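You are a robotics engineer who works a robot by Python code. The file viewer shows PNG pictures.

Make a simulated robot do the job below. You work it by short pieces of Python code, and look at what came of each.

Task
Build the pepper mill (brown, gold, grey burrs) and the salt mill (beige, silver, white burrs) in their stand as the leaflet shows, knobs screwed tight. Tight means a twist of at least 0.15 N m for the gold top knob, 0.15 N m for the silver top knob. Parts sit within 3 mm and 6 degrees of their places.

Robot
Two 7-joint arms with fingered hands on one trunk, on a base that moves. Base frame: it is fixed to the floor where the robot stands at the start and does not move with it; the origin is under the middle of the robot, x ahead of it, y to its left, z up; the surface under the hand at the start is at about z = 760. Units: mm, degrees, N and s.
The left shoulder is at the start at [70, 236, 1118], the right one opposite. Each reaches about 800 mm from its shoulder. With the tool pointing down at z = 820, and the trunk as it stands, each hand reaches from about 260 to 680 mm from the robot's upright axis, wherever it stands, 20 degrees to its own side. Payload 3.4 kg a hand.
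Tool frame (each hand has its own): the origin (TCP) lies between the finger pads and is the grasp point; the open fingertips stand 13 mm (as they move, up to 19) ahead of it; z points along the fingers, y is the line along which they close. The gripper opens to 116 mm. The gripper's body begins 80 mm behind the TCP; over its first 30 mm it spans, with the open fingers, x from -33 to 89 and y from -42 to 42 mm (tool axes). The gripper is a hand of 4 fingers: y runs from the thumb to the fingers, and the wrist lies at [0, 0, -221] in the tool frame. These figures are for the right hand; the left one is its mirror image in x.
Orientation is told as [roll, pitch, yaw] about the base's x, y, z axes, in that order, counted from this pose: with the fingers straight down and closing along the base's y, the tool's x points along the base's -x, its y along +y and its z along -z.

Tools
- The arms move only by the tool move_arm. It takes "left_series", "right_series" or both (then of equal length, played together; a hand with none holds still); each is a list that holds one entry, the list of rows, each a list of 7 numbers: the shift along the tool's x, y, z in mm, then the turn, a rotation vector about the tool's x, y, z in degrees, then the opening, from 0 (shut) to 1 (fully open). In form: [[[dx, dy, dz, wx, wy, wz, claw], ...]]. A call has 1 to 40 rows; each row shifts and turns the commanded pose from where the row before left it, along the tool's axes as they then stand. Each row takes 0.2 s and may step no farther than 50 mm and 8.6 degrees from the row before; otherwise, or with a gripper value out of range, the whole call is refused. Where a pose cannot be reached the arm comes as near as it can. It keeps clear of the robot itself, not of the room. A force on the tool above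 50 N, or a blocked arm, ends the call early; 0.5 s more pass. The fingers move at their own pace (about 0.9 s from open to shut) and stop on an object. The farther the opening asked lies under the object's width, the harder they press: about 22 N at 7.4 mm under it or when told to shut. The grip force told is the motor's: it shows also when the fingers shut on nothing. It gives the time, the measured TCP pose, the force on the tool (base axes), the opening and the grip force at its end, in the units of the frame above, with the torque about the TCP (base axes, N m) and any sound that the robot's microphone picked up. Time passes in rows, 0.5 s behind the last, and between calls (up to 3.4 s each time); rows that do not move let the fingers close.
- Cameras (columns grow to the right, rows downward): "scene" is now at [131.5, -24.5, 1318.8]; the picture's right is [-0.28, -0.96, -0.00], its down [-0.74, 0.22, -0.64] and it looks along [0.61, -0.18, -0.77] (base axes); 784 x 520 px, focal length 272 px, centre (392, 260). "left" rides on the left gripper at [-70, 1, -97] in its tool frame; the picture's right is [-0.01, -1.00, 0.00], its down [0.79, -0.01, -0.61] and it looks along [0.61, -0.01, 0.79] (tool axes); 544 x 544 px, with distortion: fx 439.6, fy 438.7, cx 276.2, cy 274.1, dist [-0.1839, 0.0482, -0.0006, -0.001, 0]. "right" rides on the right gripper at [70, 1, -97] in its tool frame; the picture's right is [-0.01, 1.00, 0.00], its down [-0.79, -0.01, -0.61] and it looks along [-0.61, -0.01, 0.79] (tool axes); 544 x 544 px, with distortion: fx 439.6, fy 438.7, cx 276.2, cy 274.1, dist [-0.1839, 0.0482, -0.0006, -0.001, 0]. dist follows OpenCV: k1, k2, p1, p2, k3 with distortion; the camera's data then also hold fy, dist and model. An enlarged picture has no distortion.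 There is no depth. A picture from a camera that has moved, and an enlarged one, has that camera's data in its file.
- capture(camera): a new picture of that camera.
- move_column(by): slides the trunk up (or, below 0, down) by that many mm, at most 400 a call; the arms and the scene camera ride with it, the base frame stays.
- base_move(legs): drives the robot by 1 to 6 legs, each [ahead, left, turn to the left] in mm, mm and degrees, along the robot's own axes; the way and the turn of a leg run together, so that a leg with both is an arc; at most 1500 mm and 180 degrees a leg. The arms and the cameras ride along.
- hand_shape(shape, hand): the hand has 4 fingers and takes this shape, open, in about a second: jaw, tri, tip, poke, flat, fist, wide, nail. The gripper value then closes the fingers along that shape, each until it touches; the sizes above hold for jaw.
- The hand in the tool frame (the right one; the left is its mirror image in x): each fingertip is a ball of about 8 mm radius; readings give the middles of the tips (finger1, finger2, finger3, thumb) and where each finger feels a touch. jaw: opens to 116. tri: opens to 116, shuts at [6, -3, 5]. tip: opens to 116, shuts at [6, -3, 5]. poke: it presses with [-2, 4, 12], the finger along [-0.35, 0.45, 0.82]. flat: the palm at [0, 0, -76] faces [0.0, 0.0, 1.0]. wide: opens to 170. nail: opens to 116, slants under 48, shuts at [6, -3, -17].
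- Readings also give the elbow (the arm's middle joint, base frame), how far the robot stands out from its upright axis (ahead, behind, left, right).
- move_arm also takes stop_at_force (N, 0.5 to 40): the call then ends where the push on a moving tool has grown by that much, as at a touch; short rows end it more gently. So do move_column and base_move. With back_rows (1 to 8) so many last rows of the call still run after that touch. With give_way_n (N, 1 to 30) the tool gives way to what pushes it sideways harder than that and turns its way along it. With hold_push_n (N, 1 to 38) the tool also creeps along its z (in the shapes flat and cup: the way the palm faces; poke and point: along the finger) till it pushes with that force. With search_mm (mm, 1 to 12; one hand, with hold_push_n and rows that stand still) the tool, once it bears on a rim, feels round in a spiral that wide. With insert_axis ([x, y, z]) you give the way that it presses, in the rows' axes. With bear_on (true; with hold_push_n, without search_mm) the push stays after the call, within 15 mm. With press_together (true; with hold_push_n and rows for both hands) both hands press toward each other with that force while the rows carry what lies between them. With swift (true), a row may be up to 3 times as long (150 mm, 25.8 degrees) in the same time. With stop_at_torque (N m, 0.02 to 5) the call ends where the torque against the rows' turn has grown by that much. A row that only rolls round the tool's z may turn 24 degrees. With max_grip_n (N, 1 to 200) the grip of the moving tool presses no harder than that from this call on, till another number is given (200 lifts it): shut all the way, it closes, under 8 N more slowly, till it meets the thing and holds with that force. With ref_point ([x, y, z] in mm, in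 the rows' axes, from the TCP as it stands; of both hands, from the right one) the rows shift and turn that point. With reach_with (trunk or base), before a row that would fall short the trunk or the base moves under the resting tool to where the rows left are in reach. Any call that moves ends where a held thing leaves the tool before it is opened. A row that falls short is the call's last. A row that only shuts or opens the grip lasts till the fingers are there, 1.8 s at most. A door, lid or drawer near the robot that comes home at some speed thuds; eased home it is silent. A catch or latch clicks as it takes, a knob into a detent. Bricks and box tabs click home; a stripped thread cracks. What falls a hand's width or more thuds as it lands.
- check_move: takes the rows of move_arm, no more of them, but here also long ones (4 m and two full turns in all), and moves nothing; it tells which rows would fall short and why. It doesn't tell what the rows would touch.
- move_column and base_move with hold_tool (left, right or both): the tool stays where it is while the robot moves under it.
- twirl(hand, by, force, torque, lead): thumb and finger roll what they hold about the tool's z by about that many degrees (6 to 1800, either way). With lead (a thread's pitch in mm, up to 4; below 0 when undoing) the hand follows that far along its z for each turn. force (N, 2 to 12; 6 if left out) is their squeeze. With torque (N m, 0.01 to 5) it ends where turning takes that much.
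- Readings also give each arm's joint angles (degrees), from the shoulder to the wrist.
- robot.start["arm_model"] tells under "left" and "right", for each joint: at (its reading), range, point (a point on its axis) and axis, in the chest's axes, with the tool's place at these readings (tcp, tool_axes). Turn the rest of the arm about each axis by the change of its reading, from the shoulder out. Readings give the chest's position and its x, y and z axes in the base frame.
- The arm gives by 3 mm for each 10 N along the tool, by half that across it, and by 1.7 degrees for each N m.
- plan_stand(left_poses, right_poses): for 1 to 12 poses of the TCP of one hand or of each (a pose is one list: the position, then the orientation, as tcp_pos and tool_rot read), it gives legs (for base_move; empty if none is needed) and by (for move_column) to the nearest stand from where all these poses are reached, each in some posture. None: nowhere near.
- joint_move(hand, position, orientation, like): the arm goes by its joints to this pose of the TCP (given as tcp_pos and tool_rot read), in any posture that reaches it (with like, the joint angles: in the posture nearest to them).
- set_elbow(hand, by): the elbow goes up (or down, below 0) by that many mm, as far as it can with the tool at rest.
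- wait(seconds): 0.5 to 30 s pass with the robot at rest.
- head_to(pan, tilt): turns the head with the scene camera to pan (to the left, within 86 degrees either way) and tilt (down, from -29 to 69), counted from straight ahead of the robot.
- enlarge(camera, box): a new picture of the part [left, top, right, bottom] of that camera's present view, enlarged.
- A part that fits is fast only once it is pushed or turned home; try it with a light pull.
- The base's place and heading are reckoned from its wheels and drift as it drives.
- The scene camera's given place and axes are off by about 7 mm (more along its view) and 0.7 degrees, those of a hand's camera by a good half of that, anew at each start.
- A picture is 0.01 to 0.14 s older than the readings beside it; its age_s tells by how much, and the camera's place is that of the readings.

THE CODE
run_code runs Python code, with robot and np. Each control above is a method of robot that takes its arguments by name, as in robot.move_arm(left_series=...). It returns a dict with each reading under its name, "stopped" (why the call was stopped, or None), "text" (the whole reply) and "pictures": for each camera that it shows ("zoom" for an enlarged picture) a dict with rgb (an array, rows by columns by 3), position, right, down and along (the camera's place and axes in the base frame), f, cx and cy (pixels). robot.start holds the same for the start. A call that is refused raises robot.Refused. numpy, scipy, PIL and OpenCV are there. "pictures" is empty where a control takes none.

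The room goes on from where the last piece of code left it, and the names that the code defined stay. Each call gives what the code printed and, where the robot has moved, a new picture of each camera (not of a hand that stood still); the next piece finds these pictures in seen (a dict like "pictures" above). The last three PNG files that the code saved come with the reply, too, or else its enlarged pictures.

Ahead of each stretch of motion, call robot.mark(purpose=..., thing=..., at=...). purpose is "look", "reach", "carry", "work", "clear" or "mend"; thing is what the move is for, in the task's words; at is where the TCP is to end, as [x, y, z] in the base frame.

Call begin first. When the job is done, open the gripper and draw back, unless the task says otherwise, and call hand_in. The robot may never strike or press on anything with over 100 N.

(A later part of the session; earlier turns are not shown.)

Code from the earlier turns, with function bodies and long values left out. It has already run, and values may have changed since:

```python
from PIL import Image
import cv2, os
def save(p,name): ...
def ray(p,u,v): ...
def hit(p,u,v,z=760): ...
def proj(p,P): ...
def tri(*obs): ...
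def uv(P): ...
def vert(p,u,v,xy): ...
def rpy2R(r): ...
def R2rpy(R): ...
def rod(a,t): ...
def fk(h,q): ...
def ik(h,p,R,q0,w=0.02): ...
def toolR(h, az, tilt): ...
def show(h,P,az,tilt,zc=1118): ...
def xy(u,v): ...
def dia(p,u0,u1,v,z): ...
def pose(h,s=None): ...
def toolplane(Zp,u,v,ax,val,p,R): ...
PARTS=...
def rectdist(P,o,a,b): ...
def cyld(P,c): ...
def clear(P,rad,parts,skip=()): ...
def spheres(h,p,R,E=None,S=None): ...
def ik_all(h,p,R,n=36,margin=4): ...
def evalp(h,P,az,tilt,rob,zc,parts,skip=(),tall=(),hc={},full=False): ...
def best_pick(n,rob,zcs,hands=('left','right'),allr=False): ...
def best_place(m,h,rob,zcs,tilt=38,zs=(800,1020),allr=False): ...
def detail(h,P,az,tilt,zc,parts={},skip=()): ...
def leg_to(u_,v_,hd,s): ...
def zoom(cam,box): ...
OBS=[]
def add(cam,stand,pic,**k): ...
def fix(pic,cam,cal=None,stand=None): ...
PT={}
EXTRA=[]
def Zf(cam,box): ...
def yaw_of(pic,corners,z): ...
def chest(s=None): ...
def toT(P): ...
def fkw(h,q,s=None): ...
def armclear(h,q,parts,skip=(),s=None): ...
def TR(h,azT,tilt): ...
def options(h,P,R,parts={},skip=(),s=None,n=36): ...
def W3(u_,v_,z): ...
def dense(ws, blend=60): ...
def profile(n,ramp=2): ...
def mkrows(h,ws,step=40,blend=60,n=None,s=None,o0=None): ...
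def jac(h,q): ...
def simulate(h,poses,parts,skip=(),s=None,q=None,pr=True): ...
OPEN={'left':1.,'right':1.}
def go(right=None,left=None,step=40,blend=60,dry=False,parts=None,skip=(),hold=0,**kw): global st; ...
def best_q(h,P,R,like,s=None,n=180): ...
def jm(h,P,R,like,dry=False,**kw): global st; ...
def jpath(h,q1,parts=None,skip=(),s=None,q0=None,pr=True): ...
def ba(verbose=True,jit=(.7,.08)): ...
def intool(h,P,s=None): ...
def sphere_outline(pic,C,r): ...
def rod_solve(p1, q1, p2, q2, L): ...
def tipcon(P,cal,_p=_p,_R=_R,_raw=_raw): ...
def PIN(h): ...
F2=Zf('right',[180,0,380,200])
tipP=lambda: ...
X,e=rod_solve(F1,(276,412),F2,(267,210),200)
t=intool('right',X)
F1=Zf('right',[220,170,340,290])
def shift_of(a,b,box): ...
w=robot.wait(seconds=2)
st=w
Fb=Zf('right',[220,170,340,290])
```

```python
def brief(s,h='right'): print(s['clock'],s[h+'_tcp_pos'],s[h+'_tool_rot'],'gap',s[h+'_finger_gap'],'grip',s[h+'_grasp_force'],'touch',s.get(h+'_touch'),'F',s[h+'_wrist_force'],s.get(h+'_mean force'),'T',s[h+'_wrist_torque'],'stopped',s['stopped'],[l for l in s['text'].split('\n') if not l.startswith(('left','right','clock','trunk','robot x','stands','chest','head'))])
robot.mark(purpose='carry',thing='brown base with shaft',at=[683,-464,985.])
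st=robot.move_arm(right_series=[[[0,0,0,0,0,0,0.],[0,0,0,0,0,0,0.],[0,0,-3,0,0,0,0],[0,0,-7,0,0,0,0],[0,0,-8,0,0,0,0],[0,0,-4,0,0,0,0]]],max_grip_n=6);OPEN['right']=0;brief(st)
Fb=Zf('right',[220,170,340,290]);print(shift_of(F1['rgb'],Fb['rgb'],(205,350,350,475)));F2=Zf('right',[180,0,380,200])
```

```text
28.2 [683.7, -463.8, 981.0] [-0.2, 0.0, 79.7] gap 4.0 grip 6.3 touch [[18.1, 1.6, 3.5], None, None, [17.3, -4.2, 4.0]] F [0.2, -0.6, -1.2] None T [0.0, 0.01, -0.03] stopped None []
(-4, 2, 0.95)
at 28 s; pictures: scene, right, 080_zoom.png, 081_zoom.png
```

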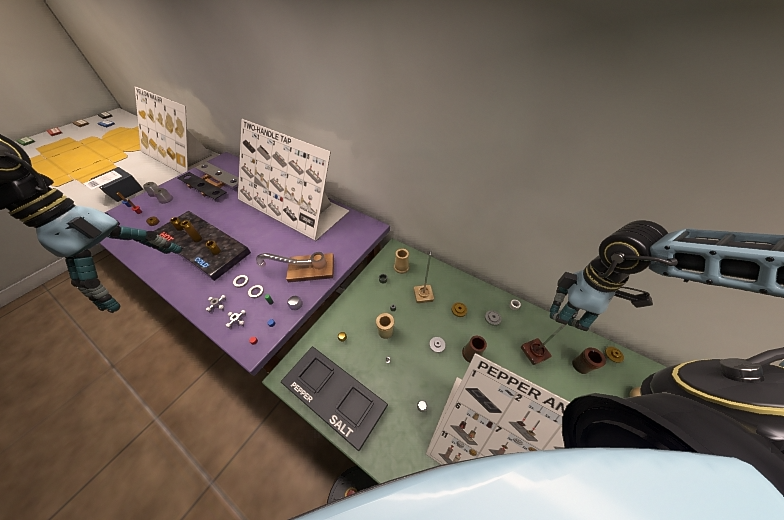

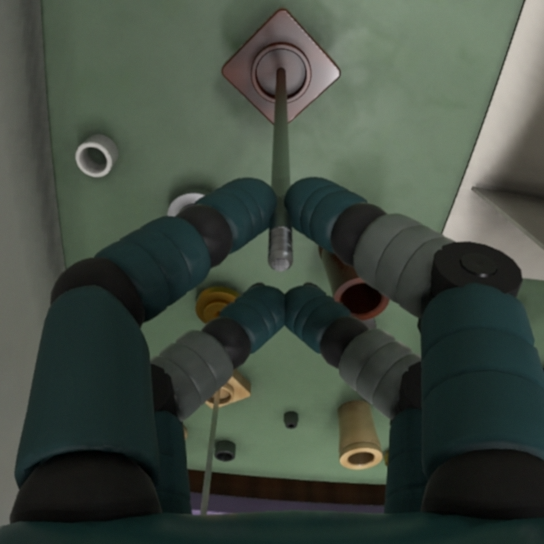

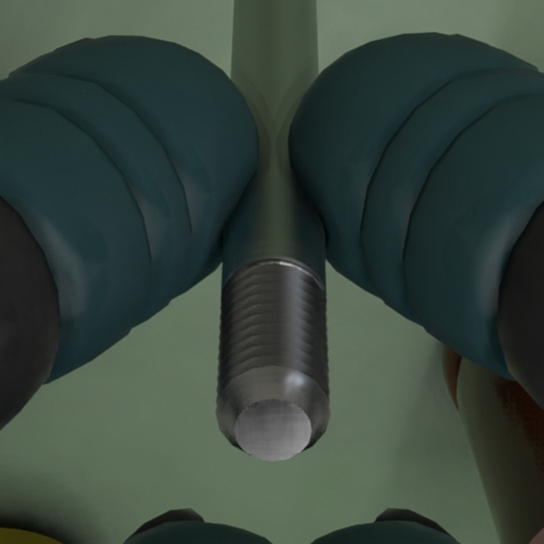

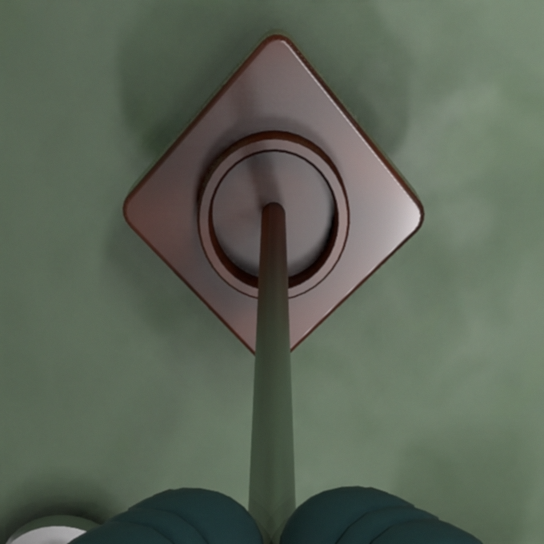

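```python
ZT=761.
def cyld(P,c):
    dr=np.maximum(np.hypot(P[:,0]-c[0],P[:,1]-c[1])-c[2],0);dz=np.maximum(P[:,2]-ZT-c[3],0);return np.hypot(dr,dz)
for n in list(PARTS):
    k={'brownbase':'brownroot','brownshaft':'brownroot','beigebase':'beigeroot','beigeshaft':'beigeroot'}.get(n,n)
    if k in PT: PARTS[n]=tuple(uv(PT[k])[:2])+PARTS[n][2:]
del PARTS['brownbase'],PARTS['brownshaft']
LBL=np.array([100,-440,762.]);LBR=np.array([127,-864,762.]);LTL=np.array([251,-430,1026.]);la=LBR-LBL;lb=LTL-LBL;lb=lb-la*(lb@la)/(la@la)
def mkHS(gap):
    y=gap/2+7;k=32+gap*.2
    return np.array([[0,15,-103,31],[0,-15,-103,31],[20,28,-88,14],[20,-28,-88,14],[-20,28,-88,14],[-20,-28,-88,14],[0,0,-135,34],[0,0,-175,34],[0,0,-221,45],[75,14,-100,17],[75,-14,-100,17],[48,0,-105,12],[-48,0,-105,15]]+[[sx*19,sy*yy,zz,rr] for sx in(1,-1) for sy in (1,-1) for yy,zz,rr in ((y,4.5,8),((y+k)/2,-16,10),(k,-37,13),((k+25)/2,-58,12))],float)
HS=mkHS(40)
POCK={m:np.mean([PT[k+c] for c in ('FL','FR','NL','NR')],0) for m,k in (('pepper','p'),('salt','s'))};SYAW=np.degrees(np.arctan2(*(POCK['pepper']-POCK['salt'])[1::-1]))-90;print(POCK,SYAW)
p,R=pose('right');zr=777.3+p[2]-959.2
yb=yaw_of(F2,[(275,32),(428,215),(272,370),(120,210)],zr);root=hit(F2,273,214,zr);rt=intool('right',root);print(yb,rt)
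dyaw=(SYAW-yb[0])%90;Rp=rod(np.array([0,0,1.]),np.radians(dyaw))@TR('right',100,0);print(dyaw)
hover=np.r_[POCK['pepper'][:2],782+16+22]-Rp@rt
ws=[(p+[0,0,95],R,0),(W3(390,-385,1080),TR('right',112,0),0),(np.r_[hover[:2],1075],Rp,0),(hover,Rp,0)]
go(right=ws,step=32,blend=70,dry=True)
```

```text
{'pepper': array([506.43,  80.18, 782.22]), 'salt': array([456.32, -39.29, 782.88])} -22.75386390763201
(np.float64(33.1801093122611), array([53.03, 53.52, 53.9 , 52.16]), array([ 679.66, -480.21])) [ 16.93   1.49 181.9 ]
34.06602678010689
right 27 rows; min clear 100 leaflet row 12 leaflet 100 maxerr 0.1 end q [  62.   -7.  -77.   77. -121.   98.   83.] elbow [ 563. -201. 1195.]
every row is in reach
at 28 s; pictures: scene
```

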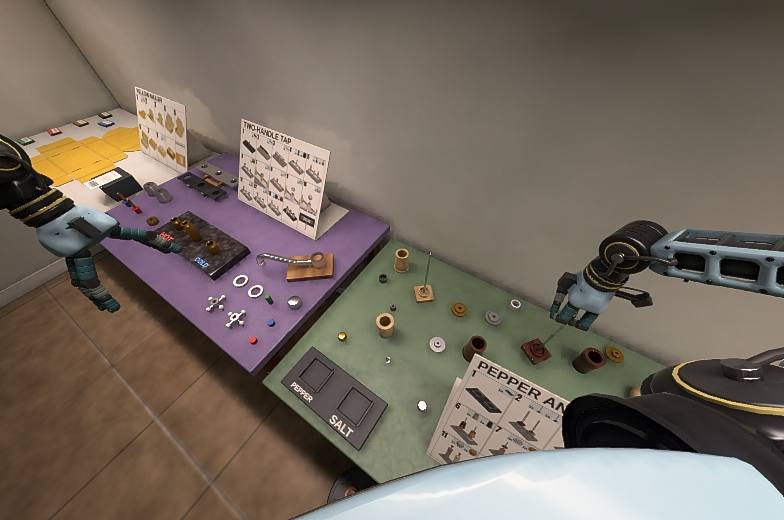

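```python
robot.mark(purpose='carry',thing='brown base with shaft',at=list(map(float,hover)))
LOG=[]
_q0=st['right_joint angles'];_ps=mkrows('right',ws,32,70)[1];_s0=st
go(right=ws,step=32,blend=70);brief(st);LOG.append((_s0,_ps,st))
def box_at(cam,P,half,asp=1):
    pic=fix(robot.capture(camera=cam)['pictures'][cam],cam);c=proj(pic,P);H,W=pic['rgb'].shape[:2]
    hx=half*asp;x=min(max(c[0],hx),W-hx);y=min(max(c[1],half),H-half);return [x-hx,y-half,x+hx,y+half]
def look(cam,P,half): return Zf(cam,box_at(cam,P,half,1.5 if cam=='scene' else 1))
Pp=POCK['pepper']+[0,0,12]
G1=look('right',Pp,100);G2=look('scene',Pp,44);G3=look('left',Pp,60)
```

```text
right tcp [ 502.1   96.3 1002.4] err [1.13 0.02 0.5 ] [-0.13  0.05 -0.27] gap 3.9 grip 6.0 F [0.6, 0.6, -0.8] 
   q [72.6, -4.9, -87.8, 77.5, -107.8, 89.9, 87.4] elbow [582.3, -200.8, 1235.6] tips [[18.8, 8.0, 4.1], [-18.8, 7.0, 3.0], [-19.2, -5.4, 3.1], [18.8, -9.3, 3.3]]
stopped None ["right joints allow a turn about the tool's z of: [90.0, -260.0]"] chest [207.8, -192.9, 1314.1]
34.9 [502.1, 96.3, 1002.4] [0.1, 0.1, 113.5] gap 3.9 grip 6.0 touch [[17.5, 2.5, 4.5], None, None, [16.9, -4.6, 4.6]] F [0.6, 0.6, -0.8] None T [0.01, 0.01, 0.01] stopped None []
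at 35 s; pictures: scene, right, 087_zoom.png, 089_zoom.png, 091_zoom.png
```

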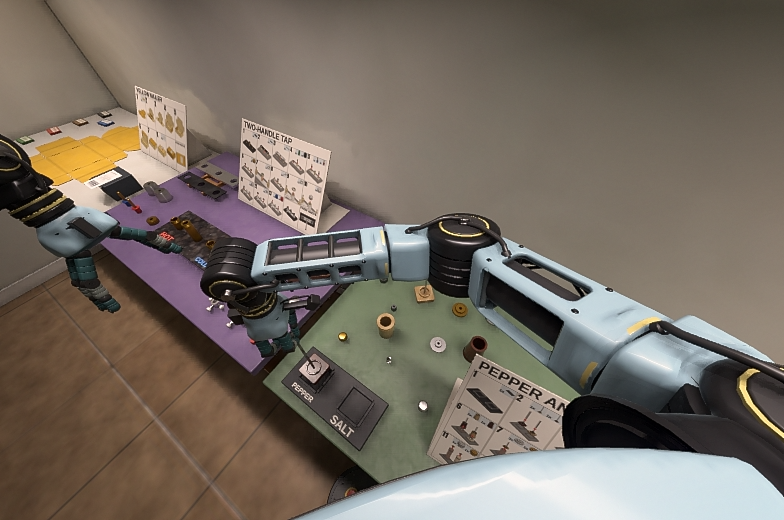

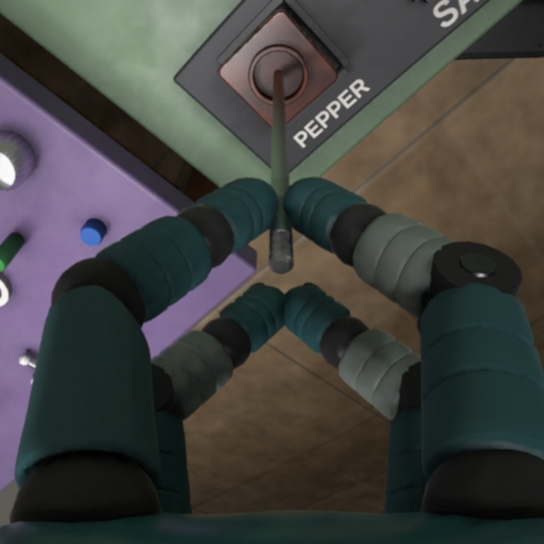

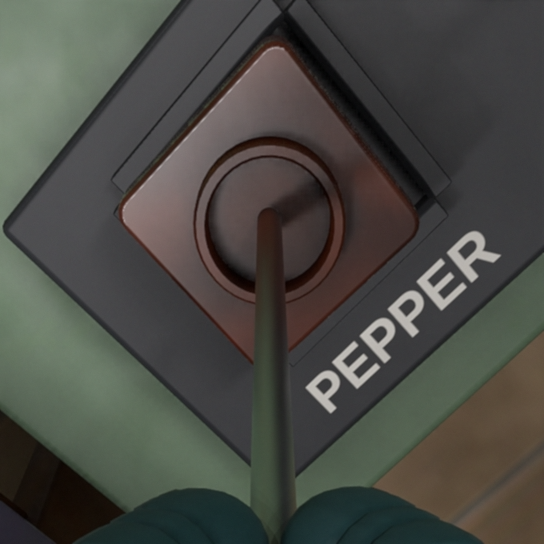

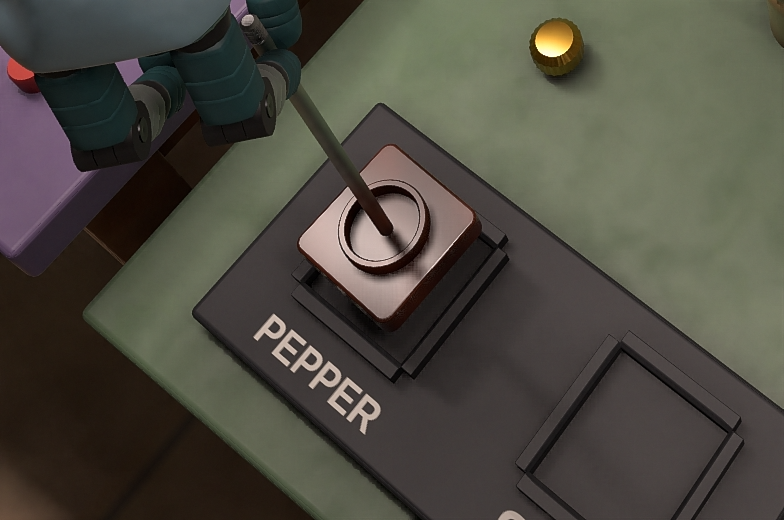

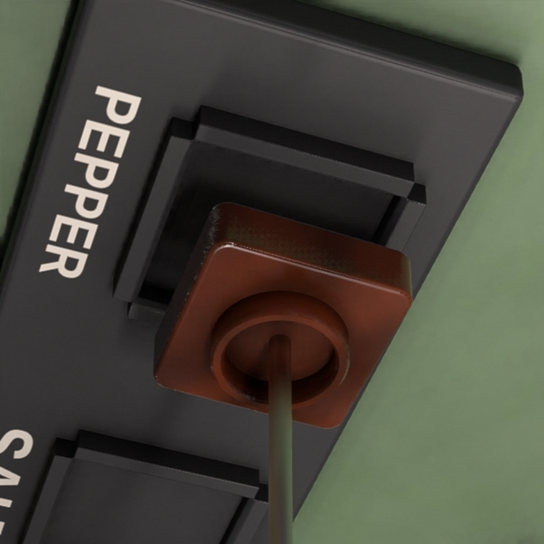

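```python
add('right',2,G1['raw'],pFR=(284,14),pNR=(436,198),pFL=(126,194),hroot=(269,218))
add('scene',2,G2['raw'],pNL=(302,283),pNR=(401,369),pFR=(500,248),sFL=(622,343),sFR=(732,429),sNL=(528,469),hroot=(388,231))
add('left',2,G3['raw'],pNL=(194,138),pFL=(411,181),pNR=(131,301),hroot=(280,341))
ba(['hroot','pFL','pFR','pNL','pNR','sFL','sFR','sNL','sNR','beigetip'])
POCK={m:np.mean([PT[k+c] for c in ('FL','FR','NL','NR')],0) for m,k in (('pepper','p'),('salt','s'))};SYAW=np.degrees(np.arctan2(*(POCK['pepper']-POCK['salt'])[1::-1]))-90;print(POCK,SYAW,PT['hroot']-POCK['pepper'])
def refix(D,cam):
    q=fix(D['raw'],cam);q['raw']=D['raw'];return q
G1,G2,G3=refix(G1,'right'),refix(G2,'scene'),refix(G3,'left')
def sq(c,half,yaw): return np.array([c+rod(np.array([0,0,1.]),np.radians(yaw))@[a*half,b*half,0] for a,b in((1,1),(1,-1),(-1,-1),(-1,1))])
def draw(pic,polys,scale=1):
    im=np.ascontiguousarray(pic['rgb'].copy())
    for P in polys: cv2.polylines(im,[np.int32(np.round(proj(pic,P)*16))],True,(0,255,0),1,cv2.LINE_AA,4)
    return im
def hcat(ims):
    H=max(i.shape[0] for i in ims);return np.hstack([np.pad(i,((0,H-i.shape[0]),(0,0),(0,0))) for i in ims])
Image.fromarray(hcat([draw(g,[sq(PT['hroot'],28,SYAW),sq(POCK['pepper'],30,SYAW)]) for g in (G1,G3)])).save('o.png')
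```

```text
jitter [('r', [0.6, 0.2, -0.0], [-0.0, 0.01, 0.03]), ('l', [-0.1, 0.5, -0.5], [-0.03, -0.0, -0.04]), ('r', [0.2, 0.2, 0.0], [-0.02, 0.06, -0.0]), ('r', [0.1, -0.9, 0.3], [-0.01, -0.02, -0.02]), ('l', [0.3, -0.1, -0.0], [0.02, 0.06, -0.03]), ('r', [-0.3, -0.3, -0.5], [0.04, -0.02, -0.03]), ('s', [-0.2, 0.0, -0.2], [-0.02, -0.02, 0.05]), ('l', [-0.1, -0.2, 0.3], [0.02, -0.01, 0.01])]
  big scene 1 sNL [-0.5  -3.53]
  big left 1 sNR [-0.1  -3.32]
  big left 2 pNR [-1.23  4.09]
  big left 2 pNL [-0.63  3.66]
scene [ 3.4   2.35 -2.12 -0.07  0.28  0.38] [1.48 1.61 1.58 0.11 0.11 0.09]
right [-2.31 -3.57 -6.87 -0.2  -0.14  0.16] [0.27 0.69 1.52 0.08 0.1  0.09]
left [-0.68  0.96  0.3   0.36  0.2  -0.69] [1.5  1.71 1.5  0.13 0.13 0.15]
{0: array([ 0.4 , -2.21, -0.36]), 1: array([ 0.66, -4.42, -0.61])} rms 0.7017342547783054
beigetip [ 811.56 -160.3   977.19] [ 467.39 -235.79  977.19] [0.72 1.   1.46]
hroot [507.76  80.36 817.89] [  98.97 -115.48  817.89] [0.72 0.87 1.52]
pFL [543.59  97.83 778.68] [126.52 -86.66 778.68] [0.78 0.9  1.54]
pFR [520.15  42.2  780.7 ] [ 123.83 -146.97  780.7 ] [0.71 0.87 1.74]
pNL [487.68 120.29 783.13] [ 66.28 -84.99 783.13] [0.79 0.9  1.52]
pNR [464.57  64.69 783.09] [  63.9  -145.16  783.09] [0.74 0.86 1.57]
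sFL [493.34 -22.76 781.73] [ 121.22 -217.2   781.73] [0.69 0.87 1.76]
sFR [469.86 -77.92 783.07] [ 118.34 -277.07  783.07] [0.68 0.85 1.55]
sNL [438.76   0.34 783.21] [  62.02 -214.47  783.21] [0.72 0.88 1.82]
sNR [415.1  -54.53 778.86] [  58.86 -274.14  778.86] [0.74 0.87 1.58]
{'pepper': array([504.  ,  81.25, 781.4 ]), 'salt': array([454.27, -38.72, 781.72])} -22.515605046151606 [ 3.76 -0.89 36.49]
at 35 s; pictures: o.png
```

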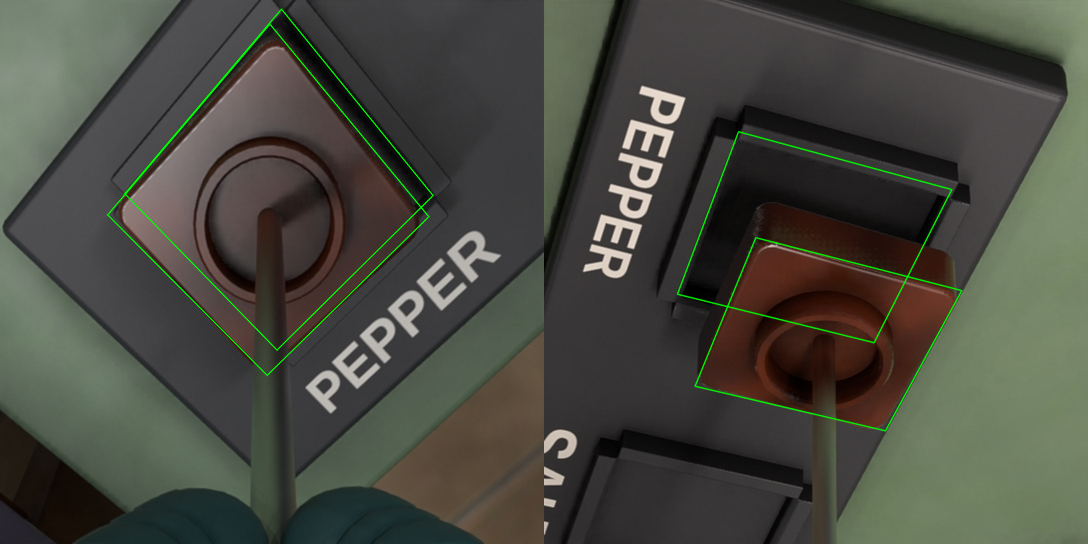

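```python
p,R=pose('right');q=p+[-3.4,0.7,0]
robot.mark(purpose='carry',thing='brown base with shaft',at=list(map(float,q-[0,0,28])))
go(right=[(q-[0,0,8],R,0),(q-[0,0,33],R,0)],step=4,blend=3,stop_at_force=1.5);brief(st)
G1=look('right',Pp,100);G3=look('left',Pp,60)
```

```text
right tcp [498.4  95.9 982.2] err [-0.3 -1.1 12.8] [0. 0. 0.] gap 3.0 grip 5.9 F [0.2, -0.8, 0.6] 
   q [70.9, -5.5, -89.5, 76.1, -109.1, 87.8, 87.3] elbow [576.3, -199.9, 1224.3] tips [[18.8, 3.2, 2.0], [-18.8, 7.0, 3.0], [-19.2, -5.4, 3.1], [19.0, -6.0, 3.3]]
stopped stopped in row 9 (right hand): the force on the tool changed by as much as was asked; the commanded pose now lies on the row's line, as far along as the tool got ["right joints allow a turn about the tool's z of: [90.0, -260.0]", "stopped in row 9 (right hand): the force on the tool changed by as much as was asked; the commanded pose now lies on the row's line, as far along as the tool got"] chest [207.8, -193.0, 1314.1]
37.1 [498.4, 95.9, 982.2] [0.1, 0.1, 113.5] gap 3.0 grip 5.9 touch None F [0.2, -0.8, 0.6] None T [-0.03, 0.04, 0.01] stopped stopped in row 9 (right hand): the force on the tool changed by as much as was asked; the commanded pose now lies on the row's line, as far along as the tool got ["stopped in row 9 (right hand): the force on the tool changed by as much as was asked; the commanded pose now lies on the row's line, as far along as the tool got"]
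at 37 s; pictures: scene, right, 095_zoom.png, 097_zoom.png
```

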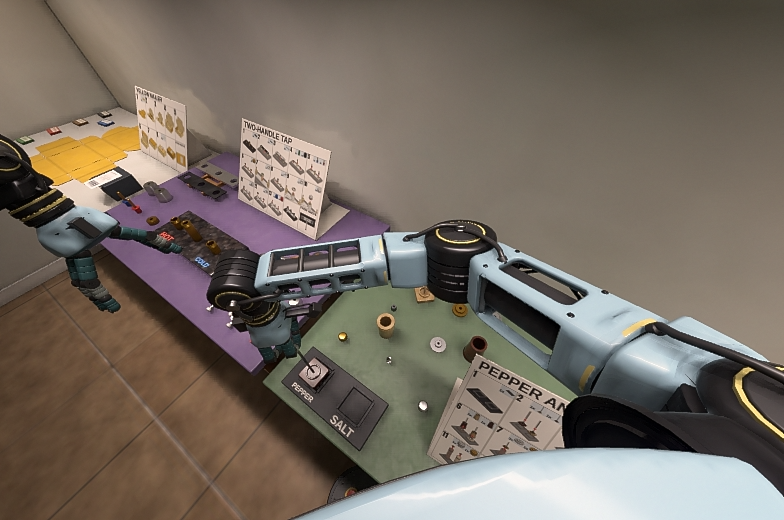

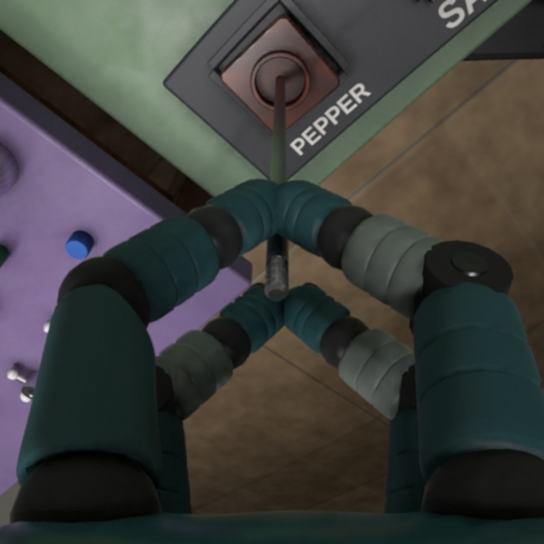

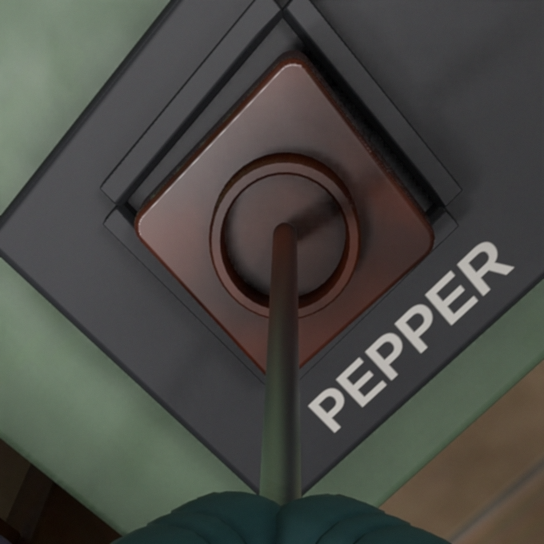

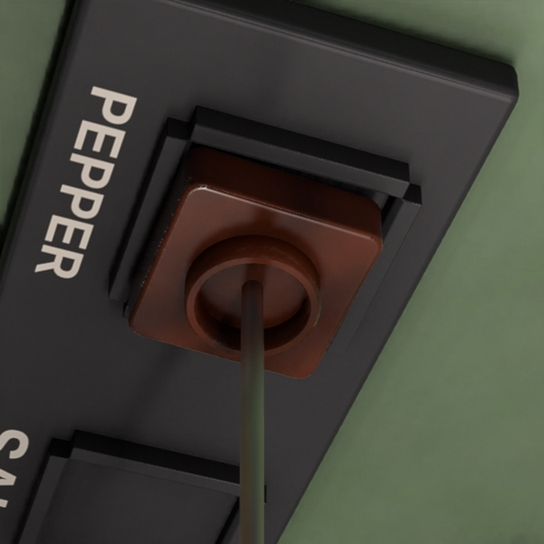

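```python
G2=look('scene',Pp,44)
H1=Zf('right',[230,240,330,340])
X,e=tri((G1,284,231),(G3,252,286));print('root',X,e,X-POCK['pepper'])
H3=look('left',X+[0,0,200],45);print(proj(H3,X+[0,0,200]),proj(H1,X+[0,0,200]))
```

```text
root [501.81  82.06 798.95] [0.3, 0.3] [-2.19  0.81 17.55]
[272.99 272.26] [311.95 169.7 ]
at 37 s; pictures: 100_zoom.png, 101_zoom.png, 103_zoom.png
```

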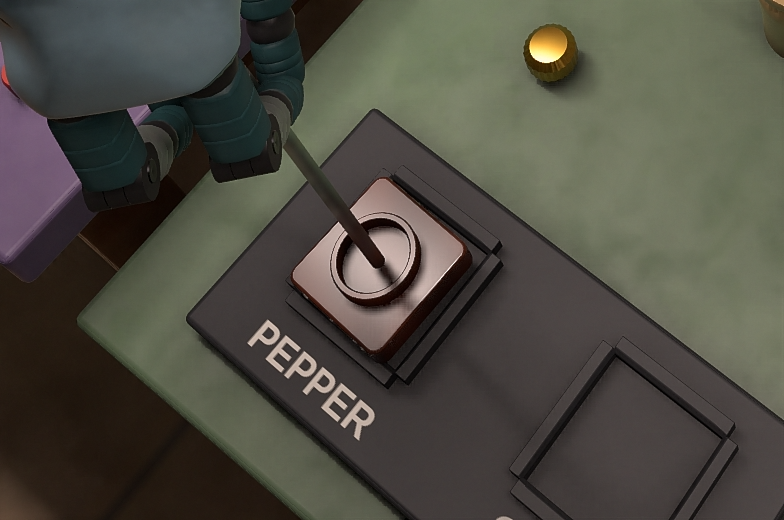

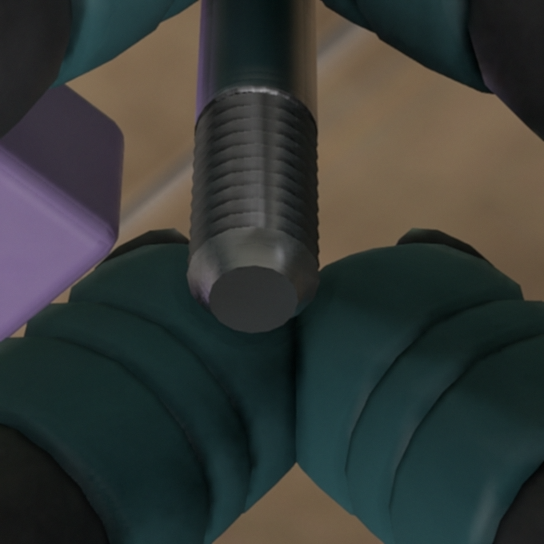

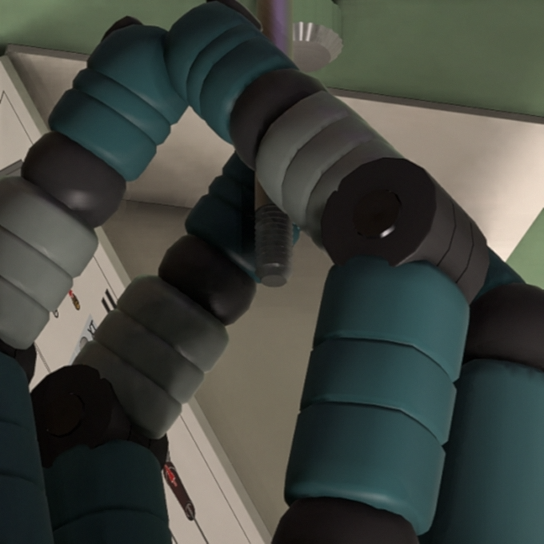

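```python
tipX,e=tri((H1,253,298),(H3,274,281));print('tip',tipX,e,intool('right',tipX),'lean',tipX-X)
OBS[:]=[o for o in OBS if not (o[3][0] in 'ps' and o[3][1:] in('FL','FR','NL','NR') and (o[0]=='left' or o[1]==1))]
add('right',2,G1['raw'],pFL=(116,207),pNR=(446,208),pFR=(286,13),root2=(284,231))
add('scene',2,G2['raw'],pFR=(491,253),pNR=(396,375),pFL=(392,176),sFL=(615,350),sFR=(726,435),sNL=(521,476),root2=(379,262))
add('left',2,G3['raw'],pNL=(189,140),pFL=(405,197),pNR=(128,300),sNL=(72,461),root2=(252,286))
def standcon(P,cal):
    o=[]
    for k in 'ps': o+=list((P[k+'FL']+P[k+'NR']-P[k+'FR']-P[k+'NL'])/.15)
    o+=list((P['pFL']-P['pNL']-P['sFL']+P['sNL'])/.15)+list((P['pFL']-P['pFR']-P['sFL']+P['sFR'])/.15)
    a=P['pFL']-P['pNL'];b=P['pFL']-P['pFR'];c=P['pFL']-P['sFL']
    return np.array(o+[a[2]/.1,b[2]/.1,c[2]/.1,(a[0]-b[1])/.15,(a[1]+b[0])/.15,(b[0]*c[1]-b[1]*c[0])/60/.2])
EXTRA.append(standcon)
ba(['root2','hroot','pFL','pFR','pNL','pNR','sFL','sNR'])
def upd():
    global POCK,SYAW
    POCK={m:np.mean([PT[k+c] for c in ('FL','FR','NL','NR')],0) for m,k in (('pepper','p'),('salt','s'))};SYAW=np.degrees(np.arctan2(*(POCK['pepper']-POCK['salt'])[1::-1]))-90;print(POCK,SYAW,np.linalg.norm(PT['pFL']-PT['pFR']))
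upd();print('offset uv',uv(PT['root2'])-uv(POCK['pepper']))
G1,G2,G3=refix(G1,'right'),refix(G2,'scene'),refix(G3,'left');a=np.linalg.norm(PT['pFL']-PT['pFR'])/2
Image.fromarray(hcat([draw(g,[sq(PT['root2'],28,SYAW),sq(POCK['pepper'],a,SYAW)]) for g in (G1,G3)])).save('o.png')
Image.fromarray(cv2.resize(draw(G2,[sq(PT['root2'],28,SYAW),sq(POCK['pepper'],a,SYAW),sq(POCK['salt'],a,SYAW)])[140:420,260:540],None,fx=2.5,fy=2.5,interpolation=cv2.INTER_CUBIC)).save('o2.png')
```

```text
tip [ 502.47   86.85 1002.89] [0.2, 0.2] [  9.96  -0.09 -20.68] lean [  0.66   4.78 203.94]
jitter [('r', [0.1, -0.7, 0.3], [-0.01, -0.03, -0.02]), ('l', [0.3, -0.0, -0.1], [-0.0, 0.08, -0.03]), ('r', [-0.1, -0.4, -0.3], [0.03, 0.0, -0.02]), ('s', [-0.2, 0.0, -0.2], [-0.01, -0.02, 0.02]), ('l', [-0.2, -0.1, -0.0], [0.01, -0.02, -0.0]), ('r', [-0.3, 0.2, 0.1], [-0.01, -0.01, -0.02]), ('s', [-0.1, 0.0, 0.0], [-0.01, 0.01, 0.03]), ('l', [-0.1, -0.1, 0.3], [0.02, -0.04, 0.01])]
  big right 2 pFR [-2.72 -1.62]
scene [ 4.03  1.83 -2.46 -0.11  0.24  0.39] [1.54 1.63 1.54 0.11 0.11 0.09]
right [-2.38 -3.48 -6.7  -0.21 -0.11  0.15] [0.26 0.7  1.54 0.08 0.1  0.08]
left [-0.32 -0.21  1.27  0.29  0.17 -0.68] [1.5  1.7  1.54 0.13 0.13 0.15]
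{0: array([ 0.48, -2.1 , -0.31]), 1: array([ 0.55, -4.49, -0.55])} rms 0.6261061881837162
hroot [507.51  80.42 817.79] [  98.72 -115.51  817.79] [0.66 0.81 1.6 ]
pFL [542.58  97.   783.39] [125.86 -87.78 783.39] [0.7  0.8  1.48]
pFR [519.67  41.92 783.36] [ 123.47 -147.4   783.36] [0.63 0.8  1.48]
pNL [487.5  119.84 783.4 ] [ 66.27 -85.48 783.4 ] [0.68 0.8  1.48]
pNR [464.41  64.72 783.3 ] [  63.74 -145.19  783.3 ] [0.62 0.78 1.48]
root2 [501.86  82.8  799.06] [  92.59 -115.24  799.06] [0.68 0.82 1.52]
sFL [493.04 -23.05 783.42] [ 121.04 -217.57  783.42] [0.61 0.81 1.48]
sNR [415.15 -55.29 783.45] [  59.17 -274.83  783.45] [0.63 0.85 1.49]
{'pepper': array([503.54,  80.87, 783.36]), 'salt': array([454.11, -39.17, 783.44])} -22.3841675703206 59.65878566028142
offset uv [-2.24  1.23 15.7 ]
at 37 s; pictures: o.png, o2.png
```

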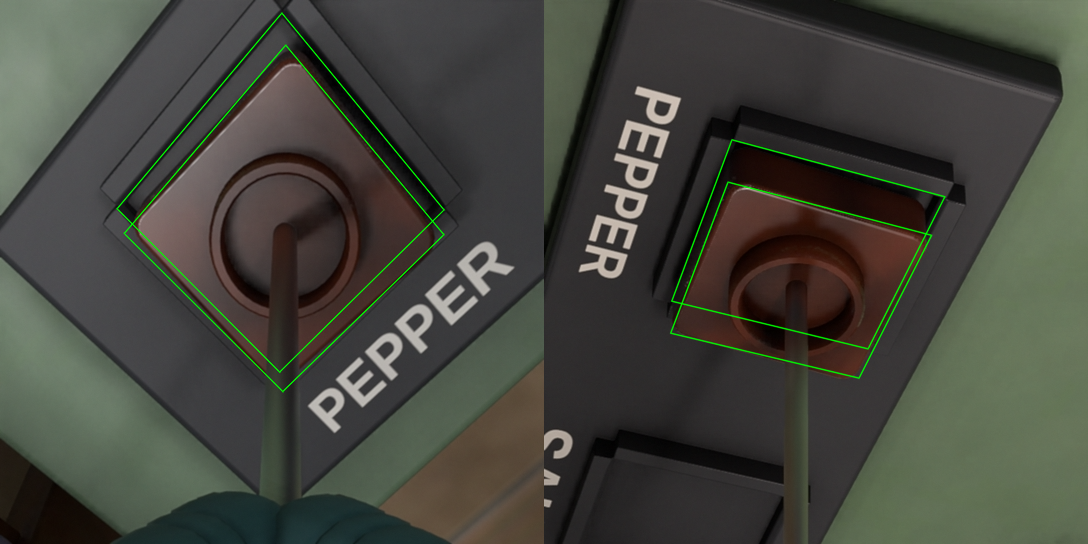

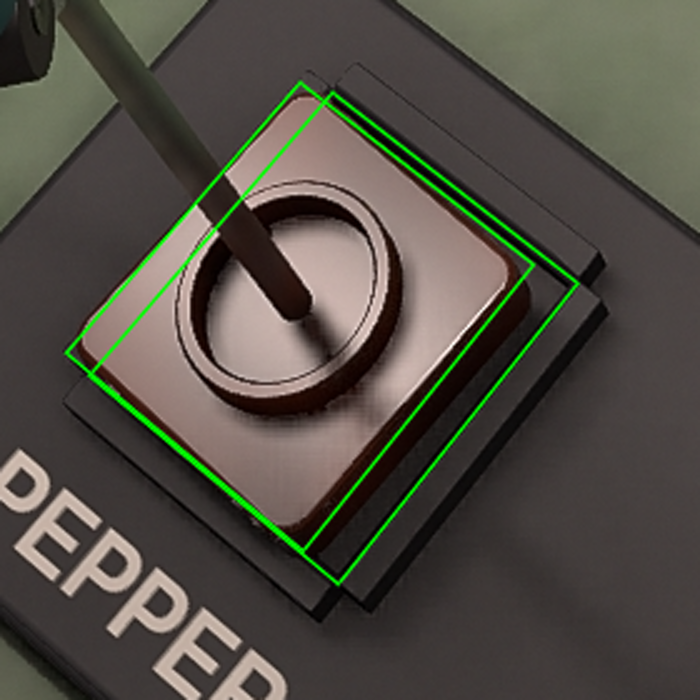

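```python
p,R=pose('right');q=p+R@[30,0,0]
robot.mark(purpose='mend',thing='brown base with shaft',at=list(map(float,q)))
go(right=[(q,R,0)],step=5,hold=1);brief(st)
G1=look('right',Pp,100);G3=look('left',Pp,60);G2=look('scene',Pp+[0,0,60],60)
```

```text
right tcp [498.2  95.8 982.2] err [-12.16  27.41  -0.05] [0. 0. 0.] gap 0.1 grip 5.6 F [0.6, 0.0, 0.6] 
   q [70.9, -5.5, -89.5, 76.1, -109.0, 87.8, 87.3] elbow [576.3, -199.9, 1224.3] tips [[19.4, 4.4, 4.0], [-19.7, 5.3, 5.2], [-18.3, -5.3, 5.4], [19.2, -3.9, 4.4]]
stopped stopped in row 3 (right hand): the held thing left the tool; the commanded pose is now the measured one ["right joints allow a turn about the tool's z of: [90.0, -260.0]", 'stopped in row 3 (right hand): the held thing left the tool; the commanded pose is now the measured one'] chest [207.7, -193.0, 1314.1]
38.1 [498.2, 95.8, 982.2] [0.1, 0.1, 113.5] gap 0.1 grip 5.6 touch None F [0.6, 0.0, 0.6] None T [0.0, -0.02, -0.03] stopped stopped in row 3 (right hand): the held thing left the tool; the commanded pose is now the measured one ['stopped in row 3 (right hand): the held thing left the tool; the commanded pose is now the measured one']
at 38 s; pictures: scene, 106_zoom.png, 108_zoom.png, 110_zoom.png
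```

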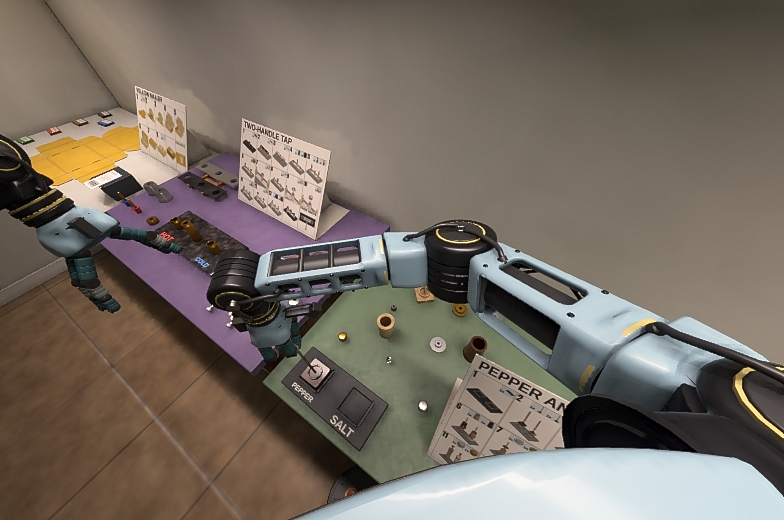

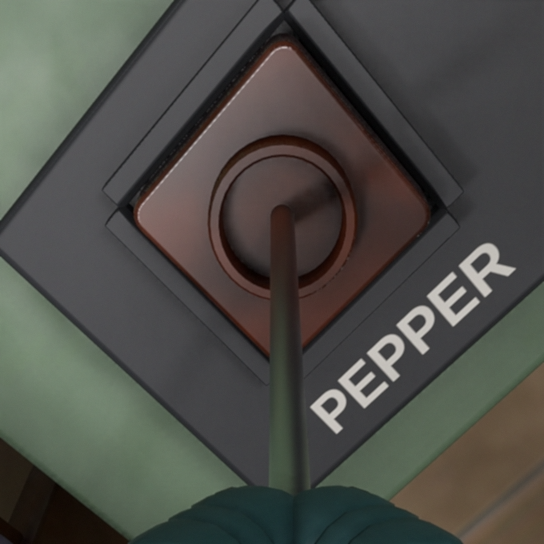

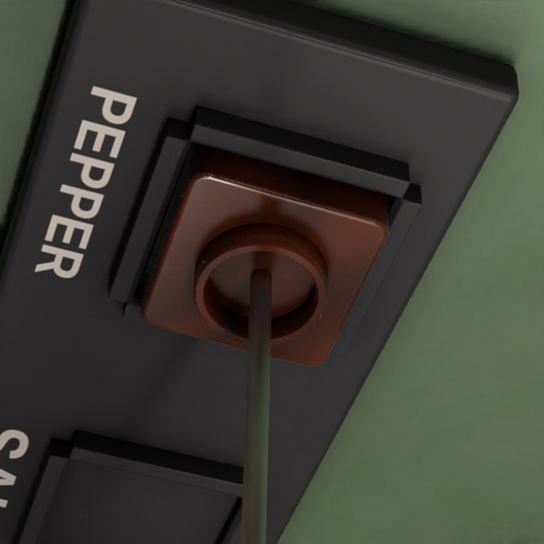

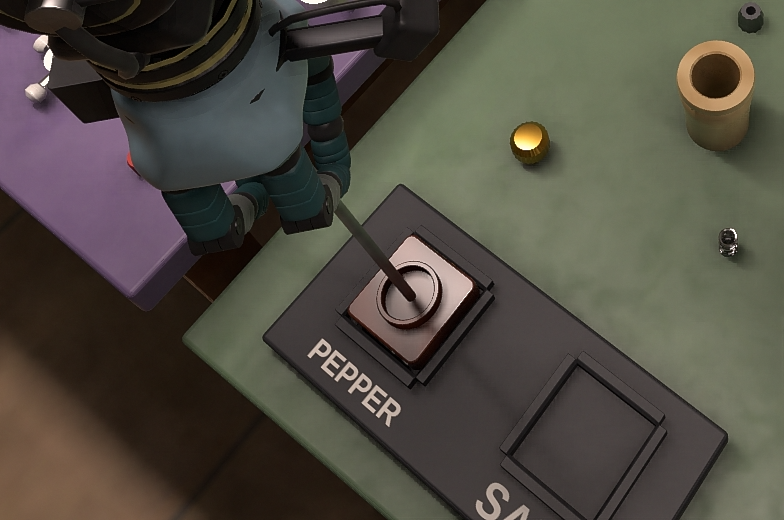

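```python
X,e=tri((G1,282,213),(G3,261,275),(G2,411,297));print('root',X,e,uv(X)-uv(POCK['pepper']))
H1=Zf('right',[230,220,330,320]);H3=look('left',X+[0,0,200],45);print(proj(H3,X+[0,0,200]),proj(H1,X+[0,0,200]),intool('right',X+[0,0,200]))
```

```text
root [503.9   80.61 792.82] [0.7, 0.1, 0.6] [ 0.43 -0.12  9.46]
[268.61 271.15] [276.2  156.48] [ 16.22   0.85 -10.59]
at 38 s; pictures: 112_zoom.png, 114_zoom.png
```

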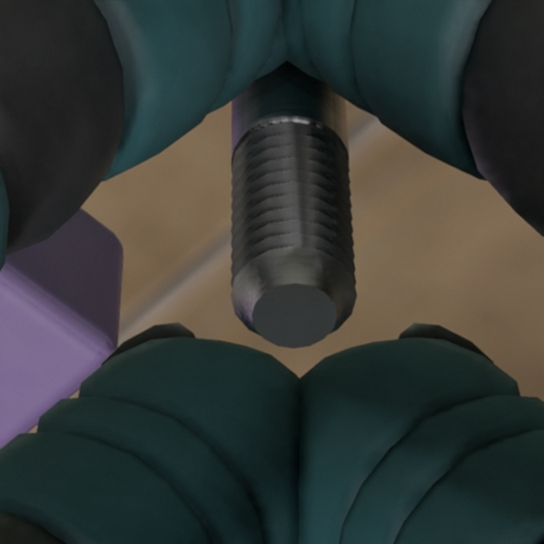

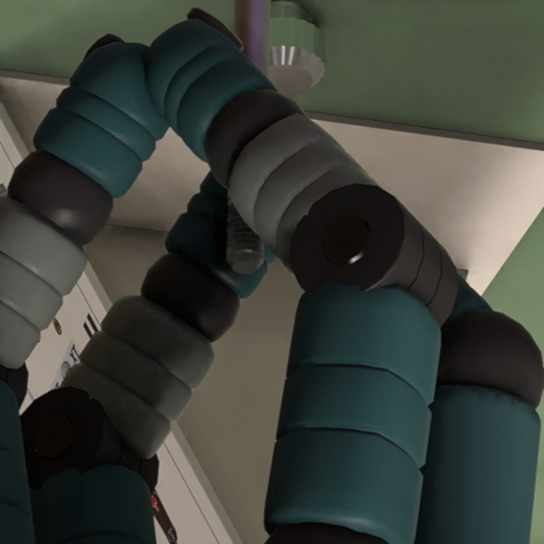

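```python
_go=go
def go(right=None,left=None,step=40,blend=60,dry=False,**kw):
    s0=st;hs={h:w for h,w in (('right',right),('left',left)) if w};n=max(len(mkrows(h,w,step,blend)[0]) for h,w in hs.items());ps={h:mkrows(h,w,step,blend,n)[1] for h,w in hs.items()}
    r=_go(right=right,left=left,step=step,blend=blend,dry=dry,**kw)
    if not dry and st['stopped'] is None:
        for h in hs: LOG2.append((h,s0,ps[h],st))
    return r
LOG2=[('right',)+LOG[0]]
PARTS['pepshaft']=tuple(uv(POCK['pepper'])[:2])+(4,233)
p,R=pose('right');Rg=TR('right',100,0);pre=PT['beigetip']+[0,0,22]-Rg@PIN('right')
robot.mark(purpose='clear',thing='brown base with shaft',at=list(map(float,p+[0,0,55])))
st=robot.move_arm(right_series=[[[2,0,0,0,0,0,.07],[3,0,0,0,0,0,.14],[2,0,-3,0,0,0,.2]]]);OPEN['right']=.2;brief(st)
p,R=pose('right')
ws=[(p+[0,0,65],R,.2),(pre+[0,0,45],Rg,.2),(pre,Rg,.18)]
robot.mark(purpose='reach',thing='beige base with shaft',at=list(map(float,pre)))
go(right=ws,blend=25,dry=True,skip=('pepshaft','beigeshaft'));go(right=ws,blend=25)
F1=look('right',PT['beigetip'],50);F2=look('right',PT['beigeroot'],90);G3=look('left',POCK['pepper']+[0,0,110],130)
print(proj(F1,PT['beigetip']),proj(F2,PT['beigeroot']))
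```

```text
39.3 [501.9, 90.4, 984.3] [0.1, 0.1, 113.5] gap 22.9 grip 0.0 touch None F [0.5, -0.3, -0.4] None T [-0.02, -0.03, 0.02] stopped None []
right 15 rows; min clear 120 wall row 13 leaflet 168 maxerr 0.1 end q [  72.   40.  -78.   73. -103.   86.   72.] elbow [ 646. -394. 1251.]
every row is in reach
right tcp [ 812.9 -141.1 1005.2] err [-2.02  0.29  1.34] [-0.21 -0.06  0.3 ] gap 21.4 grip 0.0 F [-0.3, 1.0, 0.3] 
   q [72.5, 40.2, -78.2, 75.2, -103.1, 86.7, 72.9] elbow [648.2, -400.7, 1251.8] tips [[18.8, 17.5, 6.1], [-19.5, 17.5, 5.2], [-19.1, -18.9, 4.2], [18.2, -18.6, 4.4]]
stopped None ["right joints allow a turn about the tool's z of: [100.0, -240.0]"] chest [209.9, -193.2, 1314.2]
[270.43 279.14] [269.99 189.27]
at 44 s; pictures: scene, right, 119_zoom.png, 121_zoom.png, 123_zoom.png
```

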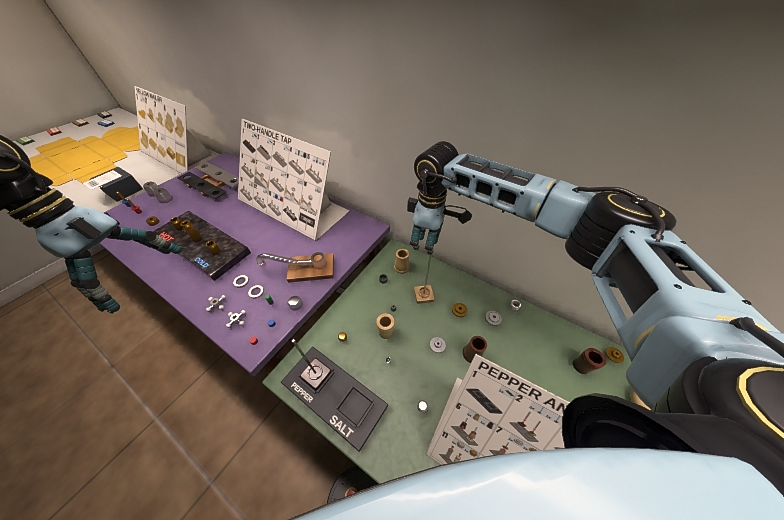

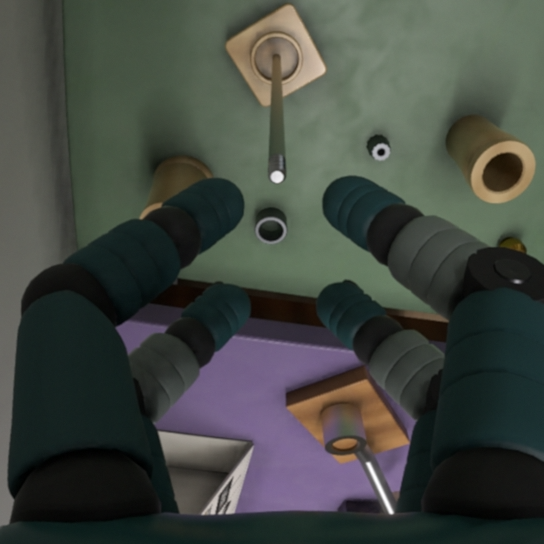

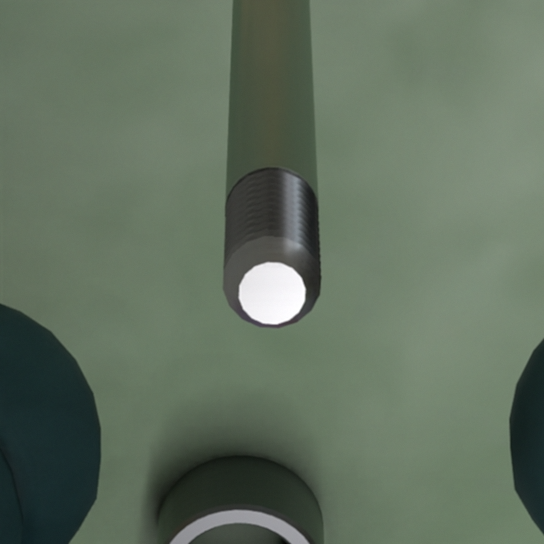

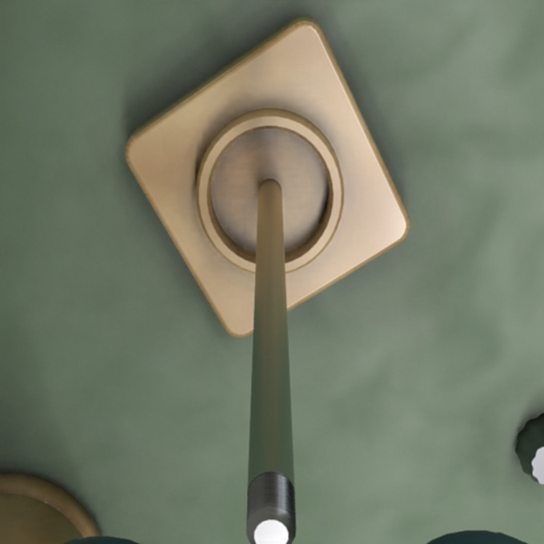

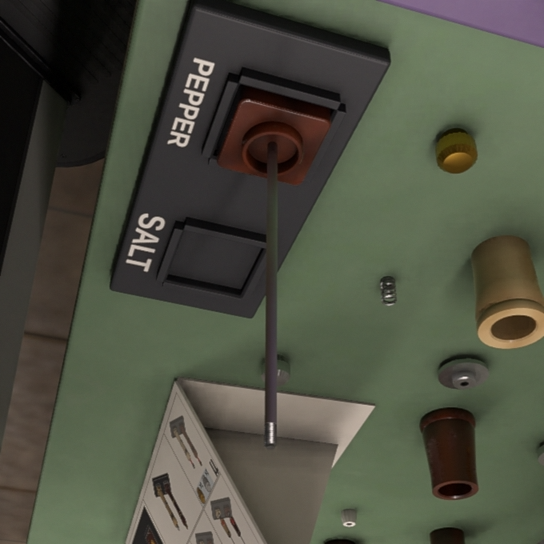

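```python
add('right',2,F1['raw'],beigetip=(272,291));add('right',2,F2['raw'],beigeroot=(270,190))
Zk=Zf('right',[350,100,544,294]);Zk2=Zf('right',[200,160,340,300])
ref=Zf('right',[220,170,340,290]);p,R=pose('right');print('earlier touch (rod at 16.6):',toolplane(ref,277,428,2,-18.2,p,R))
a=hit(F1,272,293,PT['beigetip'][2]);b=hit(F2,270,190,PT['beigeroot'][2]);print(intool('right',a),intool('right',b),intool('right',PT['beigetip']),PT['beigetip'][2]-PT['beigeroot'][2])
print(yaw_of(F2,[(309,16),(413,233),(232,341),(123,146)],PT['beigeroot'][2]))
```

```text
earlier touch (rod at 16.6): [ 17.54  -0.94 -18.2 ]
[17.94 -1.81 27.91] [ 17.97  -1.7  228.34] [18.84 -1.89 27.91] 200.43316366360114
(np.float64(19.336414646074278), array([54.3 , 54.37, 53.63, 52.81]), array([ 811.91, -159.85]))
at 44 s; pictures: 125_zoom.png, 126_zoom.png, 127_zoom.png
```

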